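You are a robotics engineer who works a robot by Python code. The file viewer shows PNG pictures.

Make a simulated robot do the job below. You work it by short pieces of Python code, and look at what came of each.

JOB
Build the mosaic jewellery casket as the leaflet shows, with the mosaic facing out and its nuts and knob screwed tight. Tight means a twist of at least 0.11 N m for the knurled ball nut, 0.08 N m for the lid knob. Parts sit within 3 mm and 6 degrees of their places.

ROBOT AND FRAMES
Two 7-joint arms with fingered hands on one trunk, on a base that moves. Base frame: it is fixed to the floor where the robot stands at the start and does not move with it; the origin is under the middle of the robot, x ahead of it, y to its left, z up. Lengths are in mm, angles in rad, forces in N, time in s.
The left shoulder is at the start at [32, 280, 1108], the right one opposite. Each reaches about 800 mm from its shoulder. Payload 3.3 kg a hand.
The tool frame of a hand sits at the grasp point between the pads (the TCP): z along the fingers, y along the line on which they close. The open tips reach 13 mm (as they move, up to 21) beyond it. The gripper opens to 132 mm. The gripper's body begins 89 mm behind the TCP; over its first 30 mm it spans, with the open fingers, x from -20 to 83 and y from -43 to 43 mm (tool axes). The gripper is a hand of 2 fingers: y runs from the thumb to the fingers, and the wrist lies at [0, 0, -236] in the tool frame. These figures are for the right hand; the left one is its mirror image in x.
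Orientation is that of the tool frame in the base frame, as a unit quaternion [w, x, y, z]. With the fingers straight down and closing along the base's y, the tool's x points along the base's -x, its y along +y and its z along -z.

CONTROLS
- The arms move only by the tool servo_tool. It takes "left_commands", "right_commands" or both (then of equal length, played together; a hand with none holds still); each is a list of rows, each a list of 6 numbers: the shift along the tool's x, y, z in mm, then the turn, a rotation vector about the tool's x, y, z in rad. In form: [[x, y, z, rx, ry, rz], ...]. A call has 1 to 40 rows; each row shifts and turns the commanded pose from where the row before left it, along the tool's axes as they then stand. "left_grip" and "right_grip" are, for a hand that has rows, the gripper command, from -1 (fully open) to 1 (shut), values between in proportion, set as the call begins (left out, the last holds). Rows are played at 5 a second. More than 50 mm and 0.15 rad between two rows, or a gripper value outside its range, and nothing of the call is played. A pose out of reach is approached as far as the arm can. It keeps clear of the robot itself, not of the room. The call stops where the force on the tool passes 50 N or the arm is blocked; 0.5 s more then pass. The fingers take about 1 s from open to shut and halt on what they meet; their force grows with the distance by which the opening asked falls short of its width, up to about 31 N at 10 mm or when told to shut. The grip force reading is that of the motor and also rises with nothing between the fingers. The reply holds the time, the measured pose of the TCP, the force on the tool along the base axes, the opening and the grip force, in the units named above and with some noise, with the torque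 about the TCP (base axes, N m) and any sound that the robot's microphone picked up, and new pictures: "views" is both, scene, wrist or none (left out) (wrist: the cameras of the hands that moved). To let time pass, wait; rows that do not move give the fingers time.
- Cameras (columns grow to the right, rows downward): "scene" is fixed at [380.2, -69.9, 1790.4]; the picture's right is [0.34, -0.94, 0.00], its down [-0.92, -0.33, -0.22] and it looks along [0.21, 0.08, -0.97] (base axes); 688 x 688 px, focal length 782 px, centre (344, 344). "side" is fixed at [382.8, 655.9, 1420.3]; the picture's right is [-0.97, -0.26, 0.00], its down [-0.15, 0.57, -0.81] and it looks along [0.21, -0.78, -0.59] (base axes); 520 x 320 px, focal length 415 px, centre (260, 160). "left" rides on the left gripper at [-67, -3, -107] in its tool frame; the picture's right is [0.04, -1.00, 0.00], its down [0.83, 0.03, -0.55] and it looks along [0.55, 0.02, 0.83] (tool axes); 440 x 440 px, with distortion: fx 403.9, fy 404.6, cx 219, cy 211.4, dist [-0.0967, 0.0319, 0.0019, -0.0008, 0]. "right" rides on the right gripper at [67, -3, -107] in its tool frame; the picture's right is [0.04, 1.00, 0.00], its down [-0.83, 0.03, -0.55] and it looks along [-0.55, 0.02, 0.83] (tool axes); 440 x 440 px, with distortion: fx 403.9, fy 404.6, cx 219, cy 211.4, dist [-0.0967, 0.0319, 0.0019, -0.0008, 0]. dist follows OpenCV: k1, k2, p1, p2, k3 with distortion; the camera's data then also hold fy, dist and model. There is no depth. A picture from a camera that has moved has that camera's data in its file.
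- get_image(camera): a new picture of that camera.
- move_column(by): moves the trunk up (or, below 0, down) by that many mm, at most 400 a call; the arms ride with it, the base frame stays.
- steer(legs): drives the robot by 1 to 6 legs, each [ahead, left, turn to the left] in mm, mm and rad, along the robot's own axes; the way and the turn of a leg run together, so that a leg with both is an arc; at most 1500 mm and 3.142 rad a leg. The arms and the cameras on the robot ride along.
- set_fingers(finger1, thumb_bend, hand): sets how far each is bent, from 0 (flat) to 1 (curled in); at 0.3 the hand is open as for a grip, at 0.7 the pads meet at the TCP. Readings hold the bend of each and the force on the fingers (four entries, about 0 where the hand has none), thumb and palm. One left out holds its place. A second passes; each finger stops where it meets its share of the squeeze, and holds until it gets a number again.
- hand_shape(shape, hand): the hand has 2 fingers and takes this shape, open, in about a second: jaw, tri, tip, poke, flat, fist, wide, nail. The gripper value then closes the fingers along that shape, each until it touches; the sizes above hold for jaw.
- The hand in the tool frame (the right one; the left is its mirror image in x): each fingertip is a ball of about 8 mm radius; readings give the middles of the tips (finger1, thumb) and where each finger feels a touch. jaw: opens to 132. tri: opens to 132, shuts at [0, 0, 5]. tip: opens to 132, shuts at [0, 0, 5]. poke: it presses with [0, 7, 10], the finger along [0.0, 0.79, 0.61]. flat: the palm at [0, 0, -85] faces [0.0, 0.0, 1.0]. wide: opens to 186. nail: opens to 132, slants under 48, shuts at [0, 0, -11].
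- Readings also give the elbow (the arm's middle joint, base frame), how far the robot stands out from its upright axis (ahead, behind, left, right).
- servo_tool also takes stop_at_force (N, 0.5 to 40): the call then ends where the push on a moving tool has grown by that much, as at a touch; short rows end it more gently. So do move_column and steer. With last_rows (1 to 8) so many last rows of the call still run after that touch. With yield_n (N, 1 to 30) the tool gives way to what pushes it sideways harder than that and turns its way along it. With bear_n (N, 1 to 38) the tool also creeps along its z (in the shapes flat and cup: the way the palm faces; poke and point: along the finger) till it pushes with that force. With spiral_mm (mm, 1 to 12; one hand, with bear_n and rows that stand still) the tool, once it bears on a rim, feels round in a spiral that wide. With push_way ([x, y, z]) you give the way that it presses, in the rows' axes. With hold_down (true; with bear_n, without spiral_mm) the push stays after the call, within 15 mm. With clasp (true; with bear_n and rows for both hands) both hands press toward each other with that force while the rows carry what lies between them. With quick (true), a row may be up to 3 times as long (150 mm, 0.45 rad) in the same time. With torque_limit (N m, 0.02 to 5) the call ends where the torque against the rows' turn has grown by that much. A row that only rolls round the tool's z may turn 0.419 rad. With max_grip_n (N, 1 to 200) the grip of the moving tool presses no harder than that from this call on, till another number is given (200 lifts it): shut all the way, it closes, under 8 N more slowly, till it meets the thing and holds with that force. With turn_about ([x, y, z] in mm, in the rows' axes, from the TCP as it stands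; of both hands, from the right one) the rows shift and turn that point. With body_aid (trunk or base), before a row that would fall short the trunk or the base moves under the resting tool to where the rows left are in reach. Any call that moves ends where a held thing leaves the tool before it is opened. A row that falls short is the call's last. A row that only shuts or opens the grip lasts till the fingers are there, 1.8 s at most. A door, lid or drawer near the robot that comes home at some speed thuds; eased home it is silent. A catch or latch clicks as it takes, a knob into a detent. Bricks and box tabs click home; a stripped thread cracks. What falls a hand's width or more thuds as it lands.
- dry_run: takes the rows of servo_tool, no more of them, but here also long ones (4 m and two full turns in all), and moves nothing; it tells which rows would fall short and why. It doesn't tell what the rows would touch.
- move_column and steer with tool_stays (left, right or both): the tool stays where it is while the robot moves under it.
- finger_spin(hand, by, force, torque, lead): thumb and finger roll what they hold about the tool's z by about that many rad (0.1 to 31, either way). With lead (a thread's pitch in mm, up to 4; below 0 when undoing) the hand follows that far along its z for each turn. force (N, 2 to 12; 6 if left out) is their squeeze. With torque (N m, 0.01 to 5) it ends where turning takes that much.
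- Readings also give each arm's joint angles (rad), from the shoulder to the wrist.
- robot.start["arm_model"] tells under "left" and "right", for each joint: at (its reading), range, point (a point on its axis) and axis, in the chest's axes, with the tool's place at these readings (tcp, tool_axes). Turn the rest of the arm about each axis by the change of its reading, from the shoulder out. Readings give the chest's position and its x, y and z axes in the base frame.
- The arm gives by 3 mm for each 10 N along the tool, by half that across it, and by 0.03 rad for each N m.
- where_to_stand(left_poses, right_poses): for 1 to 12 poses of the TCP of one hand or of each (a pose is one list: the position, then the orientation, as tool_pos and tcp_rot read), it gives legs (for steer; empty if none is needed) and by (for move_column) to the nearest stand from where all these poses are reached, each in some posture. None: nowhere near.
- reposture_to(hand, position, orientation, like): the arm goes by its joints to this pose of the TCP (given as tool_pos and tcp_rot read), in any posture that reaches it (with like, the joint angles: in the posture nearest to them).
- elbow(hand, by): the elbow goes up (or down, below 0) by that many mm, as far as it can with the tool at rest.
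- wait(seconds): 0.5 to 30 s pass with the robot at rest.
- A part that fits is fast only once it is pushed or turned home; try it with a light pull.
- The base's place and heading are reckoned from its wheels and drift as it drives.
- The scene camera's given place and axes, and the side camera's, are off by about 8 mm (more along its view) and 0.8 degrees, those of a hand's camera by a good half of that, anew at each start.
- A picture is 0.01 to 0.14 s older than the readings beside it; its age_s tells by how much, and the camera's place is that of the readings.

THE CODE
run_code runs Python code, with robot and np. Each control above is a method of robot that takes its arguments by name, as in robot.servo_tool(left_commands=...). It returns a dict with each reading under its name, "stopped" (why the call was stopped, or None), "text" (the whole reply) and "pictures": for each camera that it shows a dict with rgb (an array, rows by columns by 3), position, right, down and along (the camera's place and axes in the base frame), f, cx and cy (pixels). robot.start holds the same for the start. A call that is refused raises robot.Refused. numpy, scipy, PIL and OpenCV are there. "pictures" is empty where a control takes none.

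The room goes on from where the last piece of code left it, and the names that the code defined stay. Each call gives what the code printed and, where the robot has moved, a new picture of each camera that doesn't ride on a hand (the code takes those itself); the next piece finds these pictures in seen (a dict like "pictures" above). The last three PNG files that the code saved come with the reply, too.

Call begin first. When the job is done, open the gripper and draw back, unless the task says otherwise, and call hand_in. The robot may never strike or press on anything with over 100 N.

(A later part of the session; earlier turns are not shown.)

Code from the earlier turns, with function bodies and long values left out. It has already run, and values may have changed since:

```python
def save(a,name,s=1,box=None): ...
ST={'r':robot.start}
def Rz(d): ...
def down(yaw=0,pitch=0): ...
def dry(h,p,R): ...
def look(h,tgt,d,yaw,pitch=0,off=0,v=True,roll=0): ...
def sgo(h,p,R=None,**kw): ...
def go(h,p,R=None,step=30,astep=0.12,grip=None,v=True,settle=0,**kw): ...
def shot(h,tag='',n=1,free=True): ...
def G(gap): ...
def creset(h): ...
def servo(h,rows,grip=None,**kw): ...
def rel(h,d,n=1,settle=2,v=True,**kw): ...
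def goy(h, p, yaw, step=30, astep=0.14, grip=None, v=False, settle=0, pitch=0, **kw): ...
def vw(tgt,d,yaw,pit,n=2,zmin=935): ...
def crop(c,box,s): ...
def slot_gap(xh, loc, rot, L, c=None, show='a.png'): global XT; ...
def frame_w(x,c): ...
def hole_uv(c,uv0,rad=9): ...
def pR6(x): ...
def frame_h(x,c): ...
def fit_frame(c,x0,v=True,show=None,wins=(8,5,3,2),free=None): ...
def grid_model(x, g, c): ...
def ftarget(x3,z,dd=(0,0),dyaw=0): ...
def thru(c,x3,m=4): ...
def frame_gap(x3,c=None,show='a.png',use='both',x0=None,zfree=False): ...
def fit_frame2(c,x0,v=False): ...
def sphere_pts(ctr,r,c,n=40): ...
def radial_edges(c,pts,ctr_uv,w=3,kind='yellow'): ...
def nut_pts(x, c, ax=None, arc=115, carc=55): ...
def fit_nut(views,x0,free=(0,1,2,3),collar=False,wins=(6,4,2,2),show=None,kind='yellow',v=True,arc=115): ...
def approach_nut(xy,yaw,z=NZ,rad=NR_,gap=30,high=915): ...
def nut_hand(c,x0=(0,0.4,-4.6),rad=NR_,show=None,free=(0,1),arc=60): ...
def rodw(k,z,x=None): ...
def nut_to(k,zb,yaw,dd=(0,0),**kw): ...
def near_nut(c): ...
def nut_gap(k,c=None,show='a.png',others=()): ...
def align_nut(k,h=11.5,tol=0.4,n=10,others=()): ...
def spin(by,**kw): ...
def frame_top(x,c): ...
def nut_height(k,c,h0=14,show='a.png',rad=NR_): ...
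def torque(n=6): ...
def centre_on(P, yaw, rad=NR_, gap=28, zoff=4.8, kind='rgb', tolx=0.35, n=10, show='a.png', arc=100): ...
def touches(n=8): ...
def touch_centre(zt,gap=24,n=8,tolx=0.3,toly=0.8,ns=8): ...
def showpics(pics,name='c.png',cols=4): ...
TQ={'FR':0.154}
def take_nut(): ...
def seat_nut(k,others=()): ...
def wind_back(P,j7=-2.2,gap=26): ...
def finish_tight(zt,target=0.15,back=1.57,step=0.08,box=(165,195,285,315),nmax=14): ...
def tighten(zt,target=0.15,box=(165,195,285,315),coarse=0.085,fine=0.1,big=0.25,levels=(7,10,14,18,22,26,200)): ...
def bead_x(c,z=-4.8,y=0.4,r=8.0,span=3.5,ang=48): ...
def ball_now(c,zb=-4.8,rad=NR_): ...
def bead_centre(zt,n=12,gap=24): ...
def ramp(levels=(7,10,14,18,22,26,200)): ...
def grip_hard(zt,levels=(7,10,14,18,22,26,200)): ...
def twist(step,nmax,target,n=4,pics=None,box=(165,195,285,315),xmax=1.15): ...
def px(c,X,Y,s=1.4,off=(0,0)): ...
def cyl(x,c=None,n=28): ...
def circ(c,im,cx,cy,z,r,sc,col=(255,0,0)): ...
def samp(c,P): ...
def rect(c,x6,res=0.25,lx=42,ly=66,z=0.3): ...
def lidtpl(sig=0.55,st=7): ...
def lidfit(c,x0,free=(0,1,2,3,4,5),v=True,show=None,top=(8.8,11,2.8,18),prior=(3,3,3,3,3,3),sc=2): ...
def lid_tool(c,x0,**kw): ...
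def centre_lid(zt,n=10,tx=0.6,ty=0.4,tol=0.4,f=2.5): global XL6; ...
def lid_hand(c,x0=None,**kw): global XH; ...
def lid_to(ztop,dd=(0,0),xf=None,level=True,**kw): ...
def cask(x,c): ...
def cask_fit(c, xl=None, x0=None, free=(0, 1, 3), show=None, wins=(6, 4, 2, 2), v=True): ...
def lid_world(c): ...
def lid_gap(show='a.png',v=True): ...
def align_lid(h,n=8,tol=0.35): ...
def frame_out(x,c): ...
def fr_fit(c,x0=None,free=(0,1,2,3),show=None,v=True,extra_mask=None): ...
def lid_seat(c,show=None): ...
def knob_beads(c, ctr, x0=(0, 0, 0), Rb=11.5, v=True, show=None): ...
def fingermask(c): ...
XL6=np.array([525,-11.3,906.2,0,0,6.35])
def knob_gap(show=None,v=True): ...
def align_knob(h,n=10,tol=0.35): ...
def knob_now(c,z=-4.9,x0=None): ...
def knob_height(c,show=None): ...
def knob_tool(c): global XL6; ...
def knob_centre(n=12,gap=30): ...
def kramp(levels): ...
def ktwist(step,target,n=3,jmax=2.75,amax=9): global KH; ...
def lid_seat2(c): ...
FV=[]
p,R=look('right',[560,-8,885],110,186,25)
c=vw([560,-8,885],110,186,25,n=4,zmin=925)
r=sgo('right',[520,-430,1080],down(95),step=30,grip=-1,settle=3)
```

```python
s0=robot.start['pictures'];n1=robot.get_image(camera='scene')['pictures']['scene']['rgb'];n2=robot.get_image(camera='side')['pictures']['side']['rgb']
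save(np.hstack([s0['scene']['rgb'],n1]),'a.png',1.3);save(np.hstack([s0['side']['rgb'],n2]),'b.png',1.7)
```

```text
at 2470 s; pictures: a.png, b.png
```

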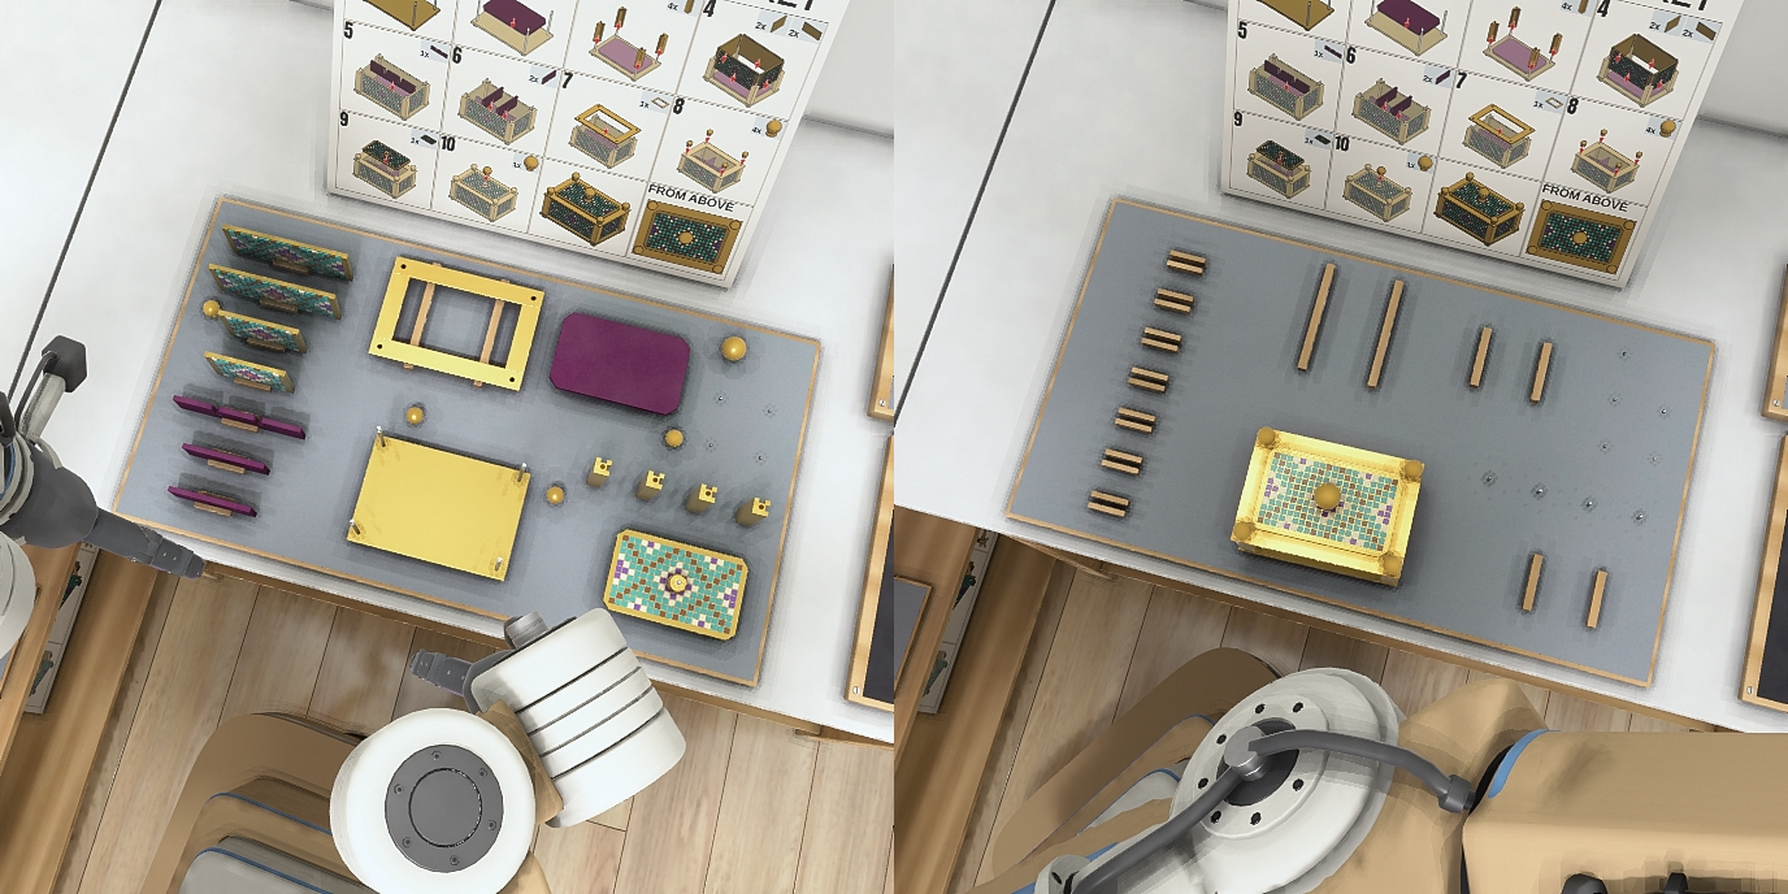

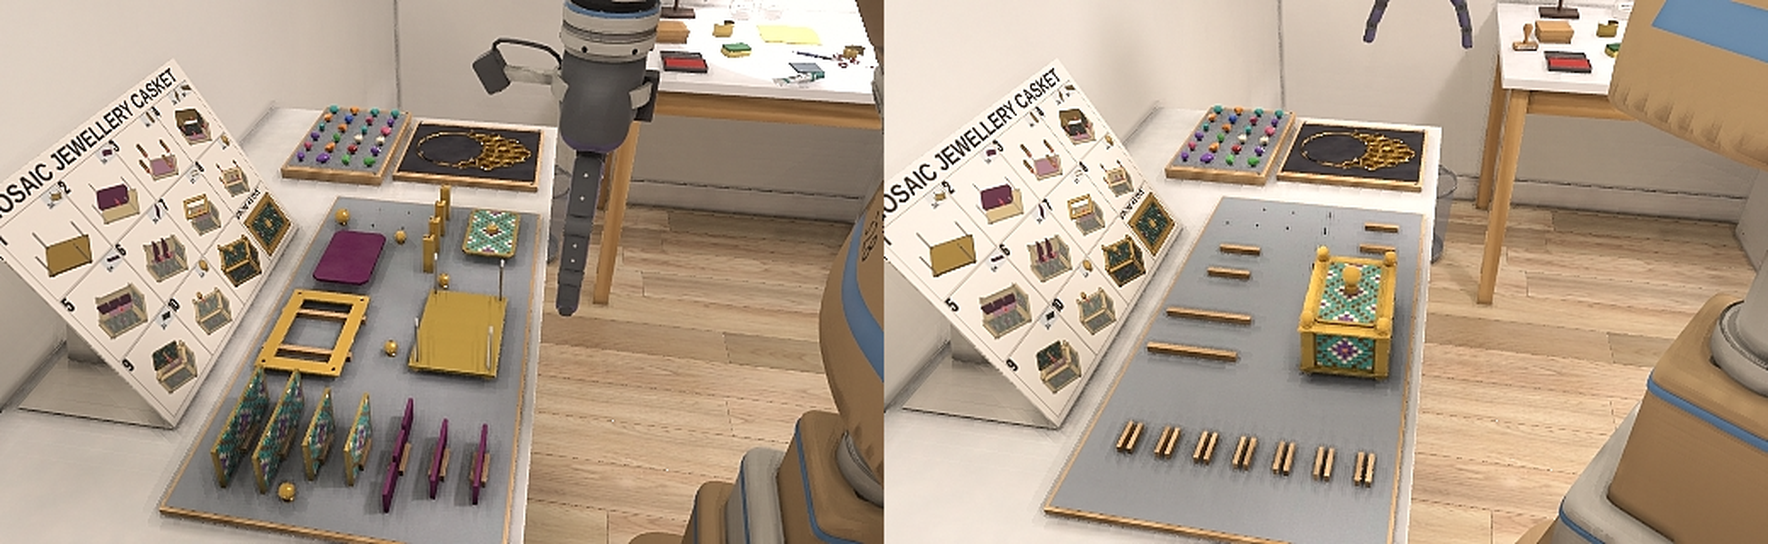

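Request:
hand_in()

```text
Handed in.
```

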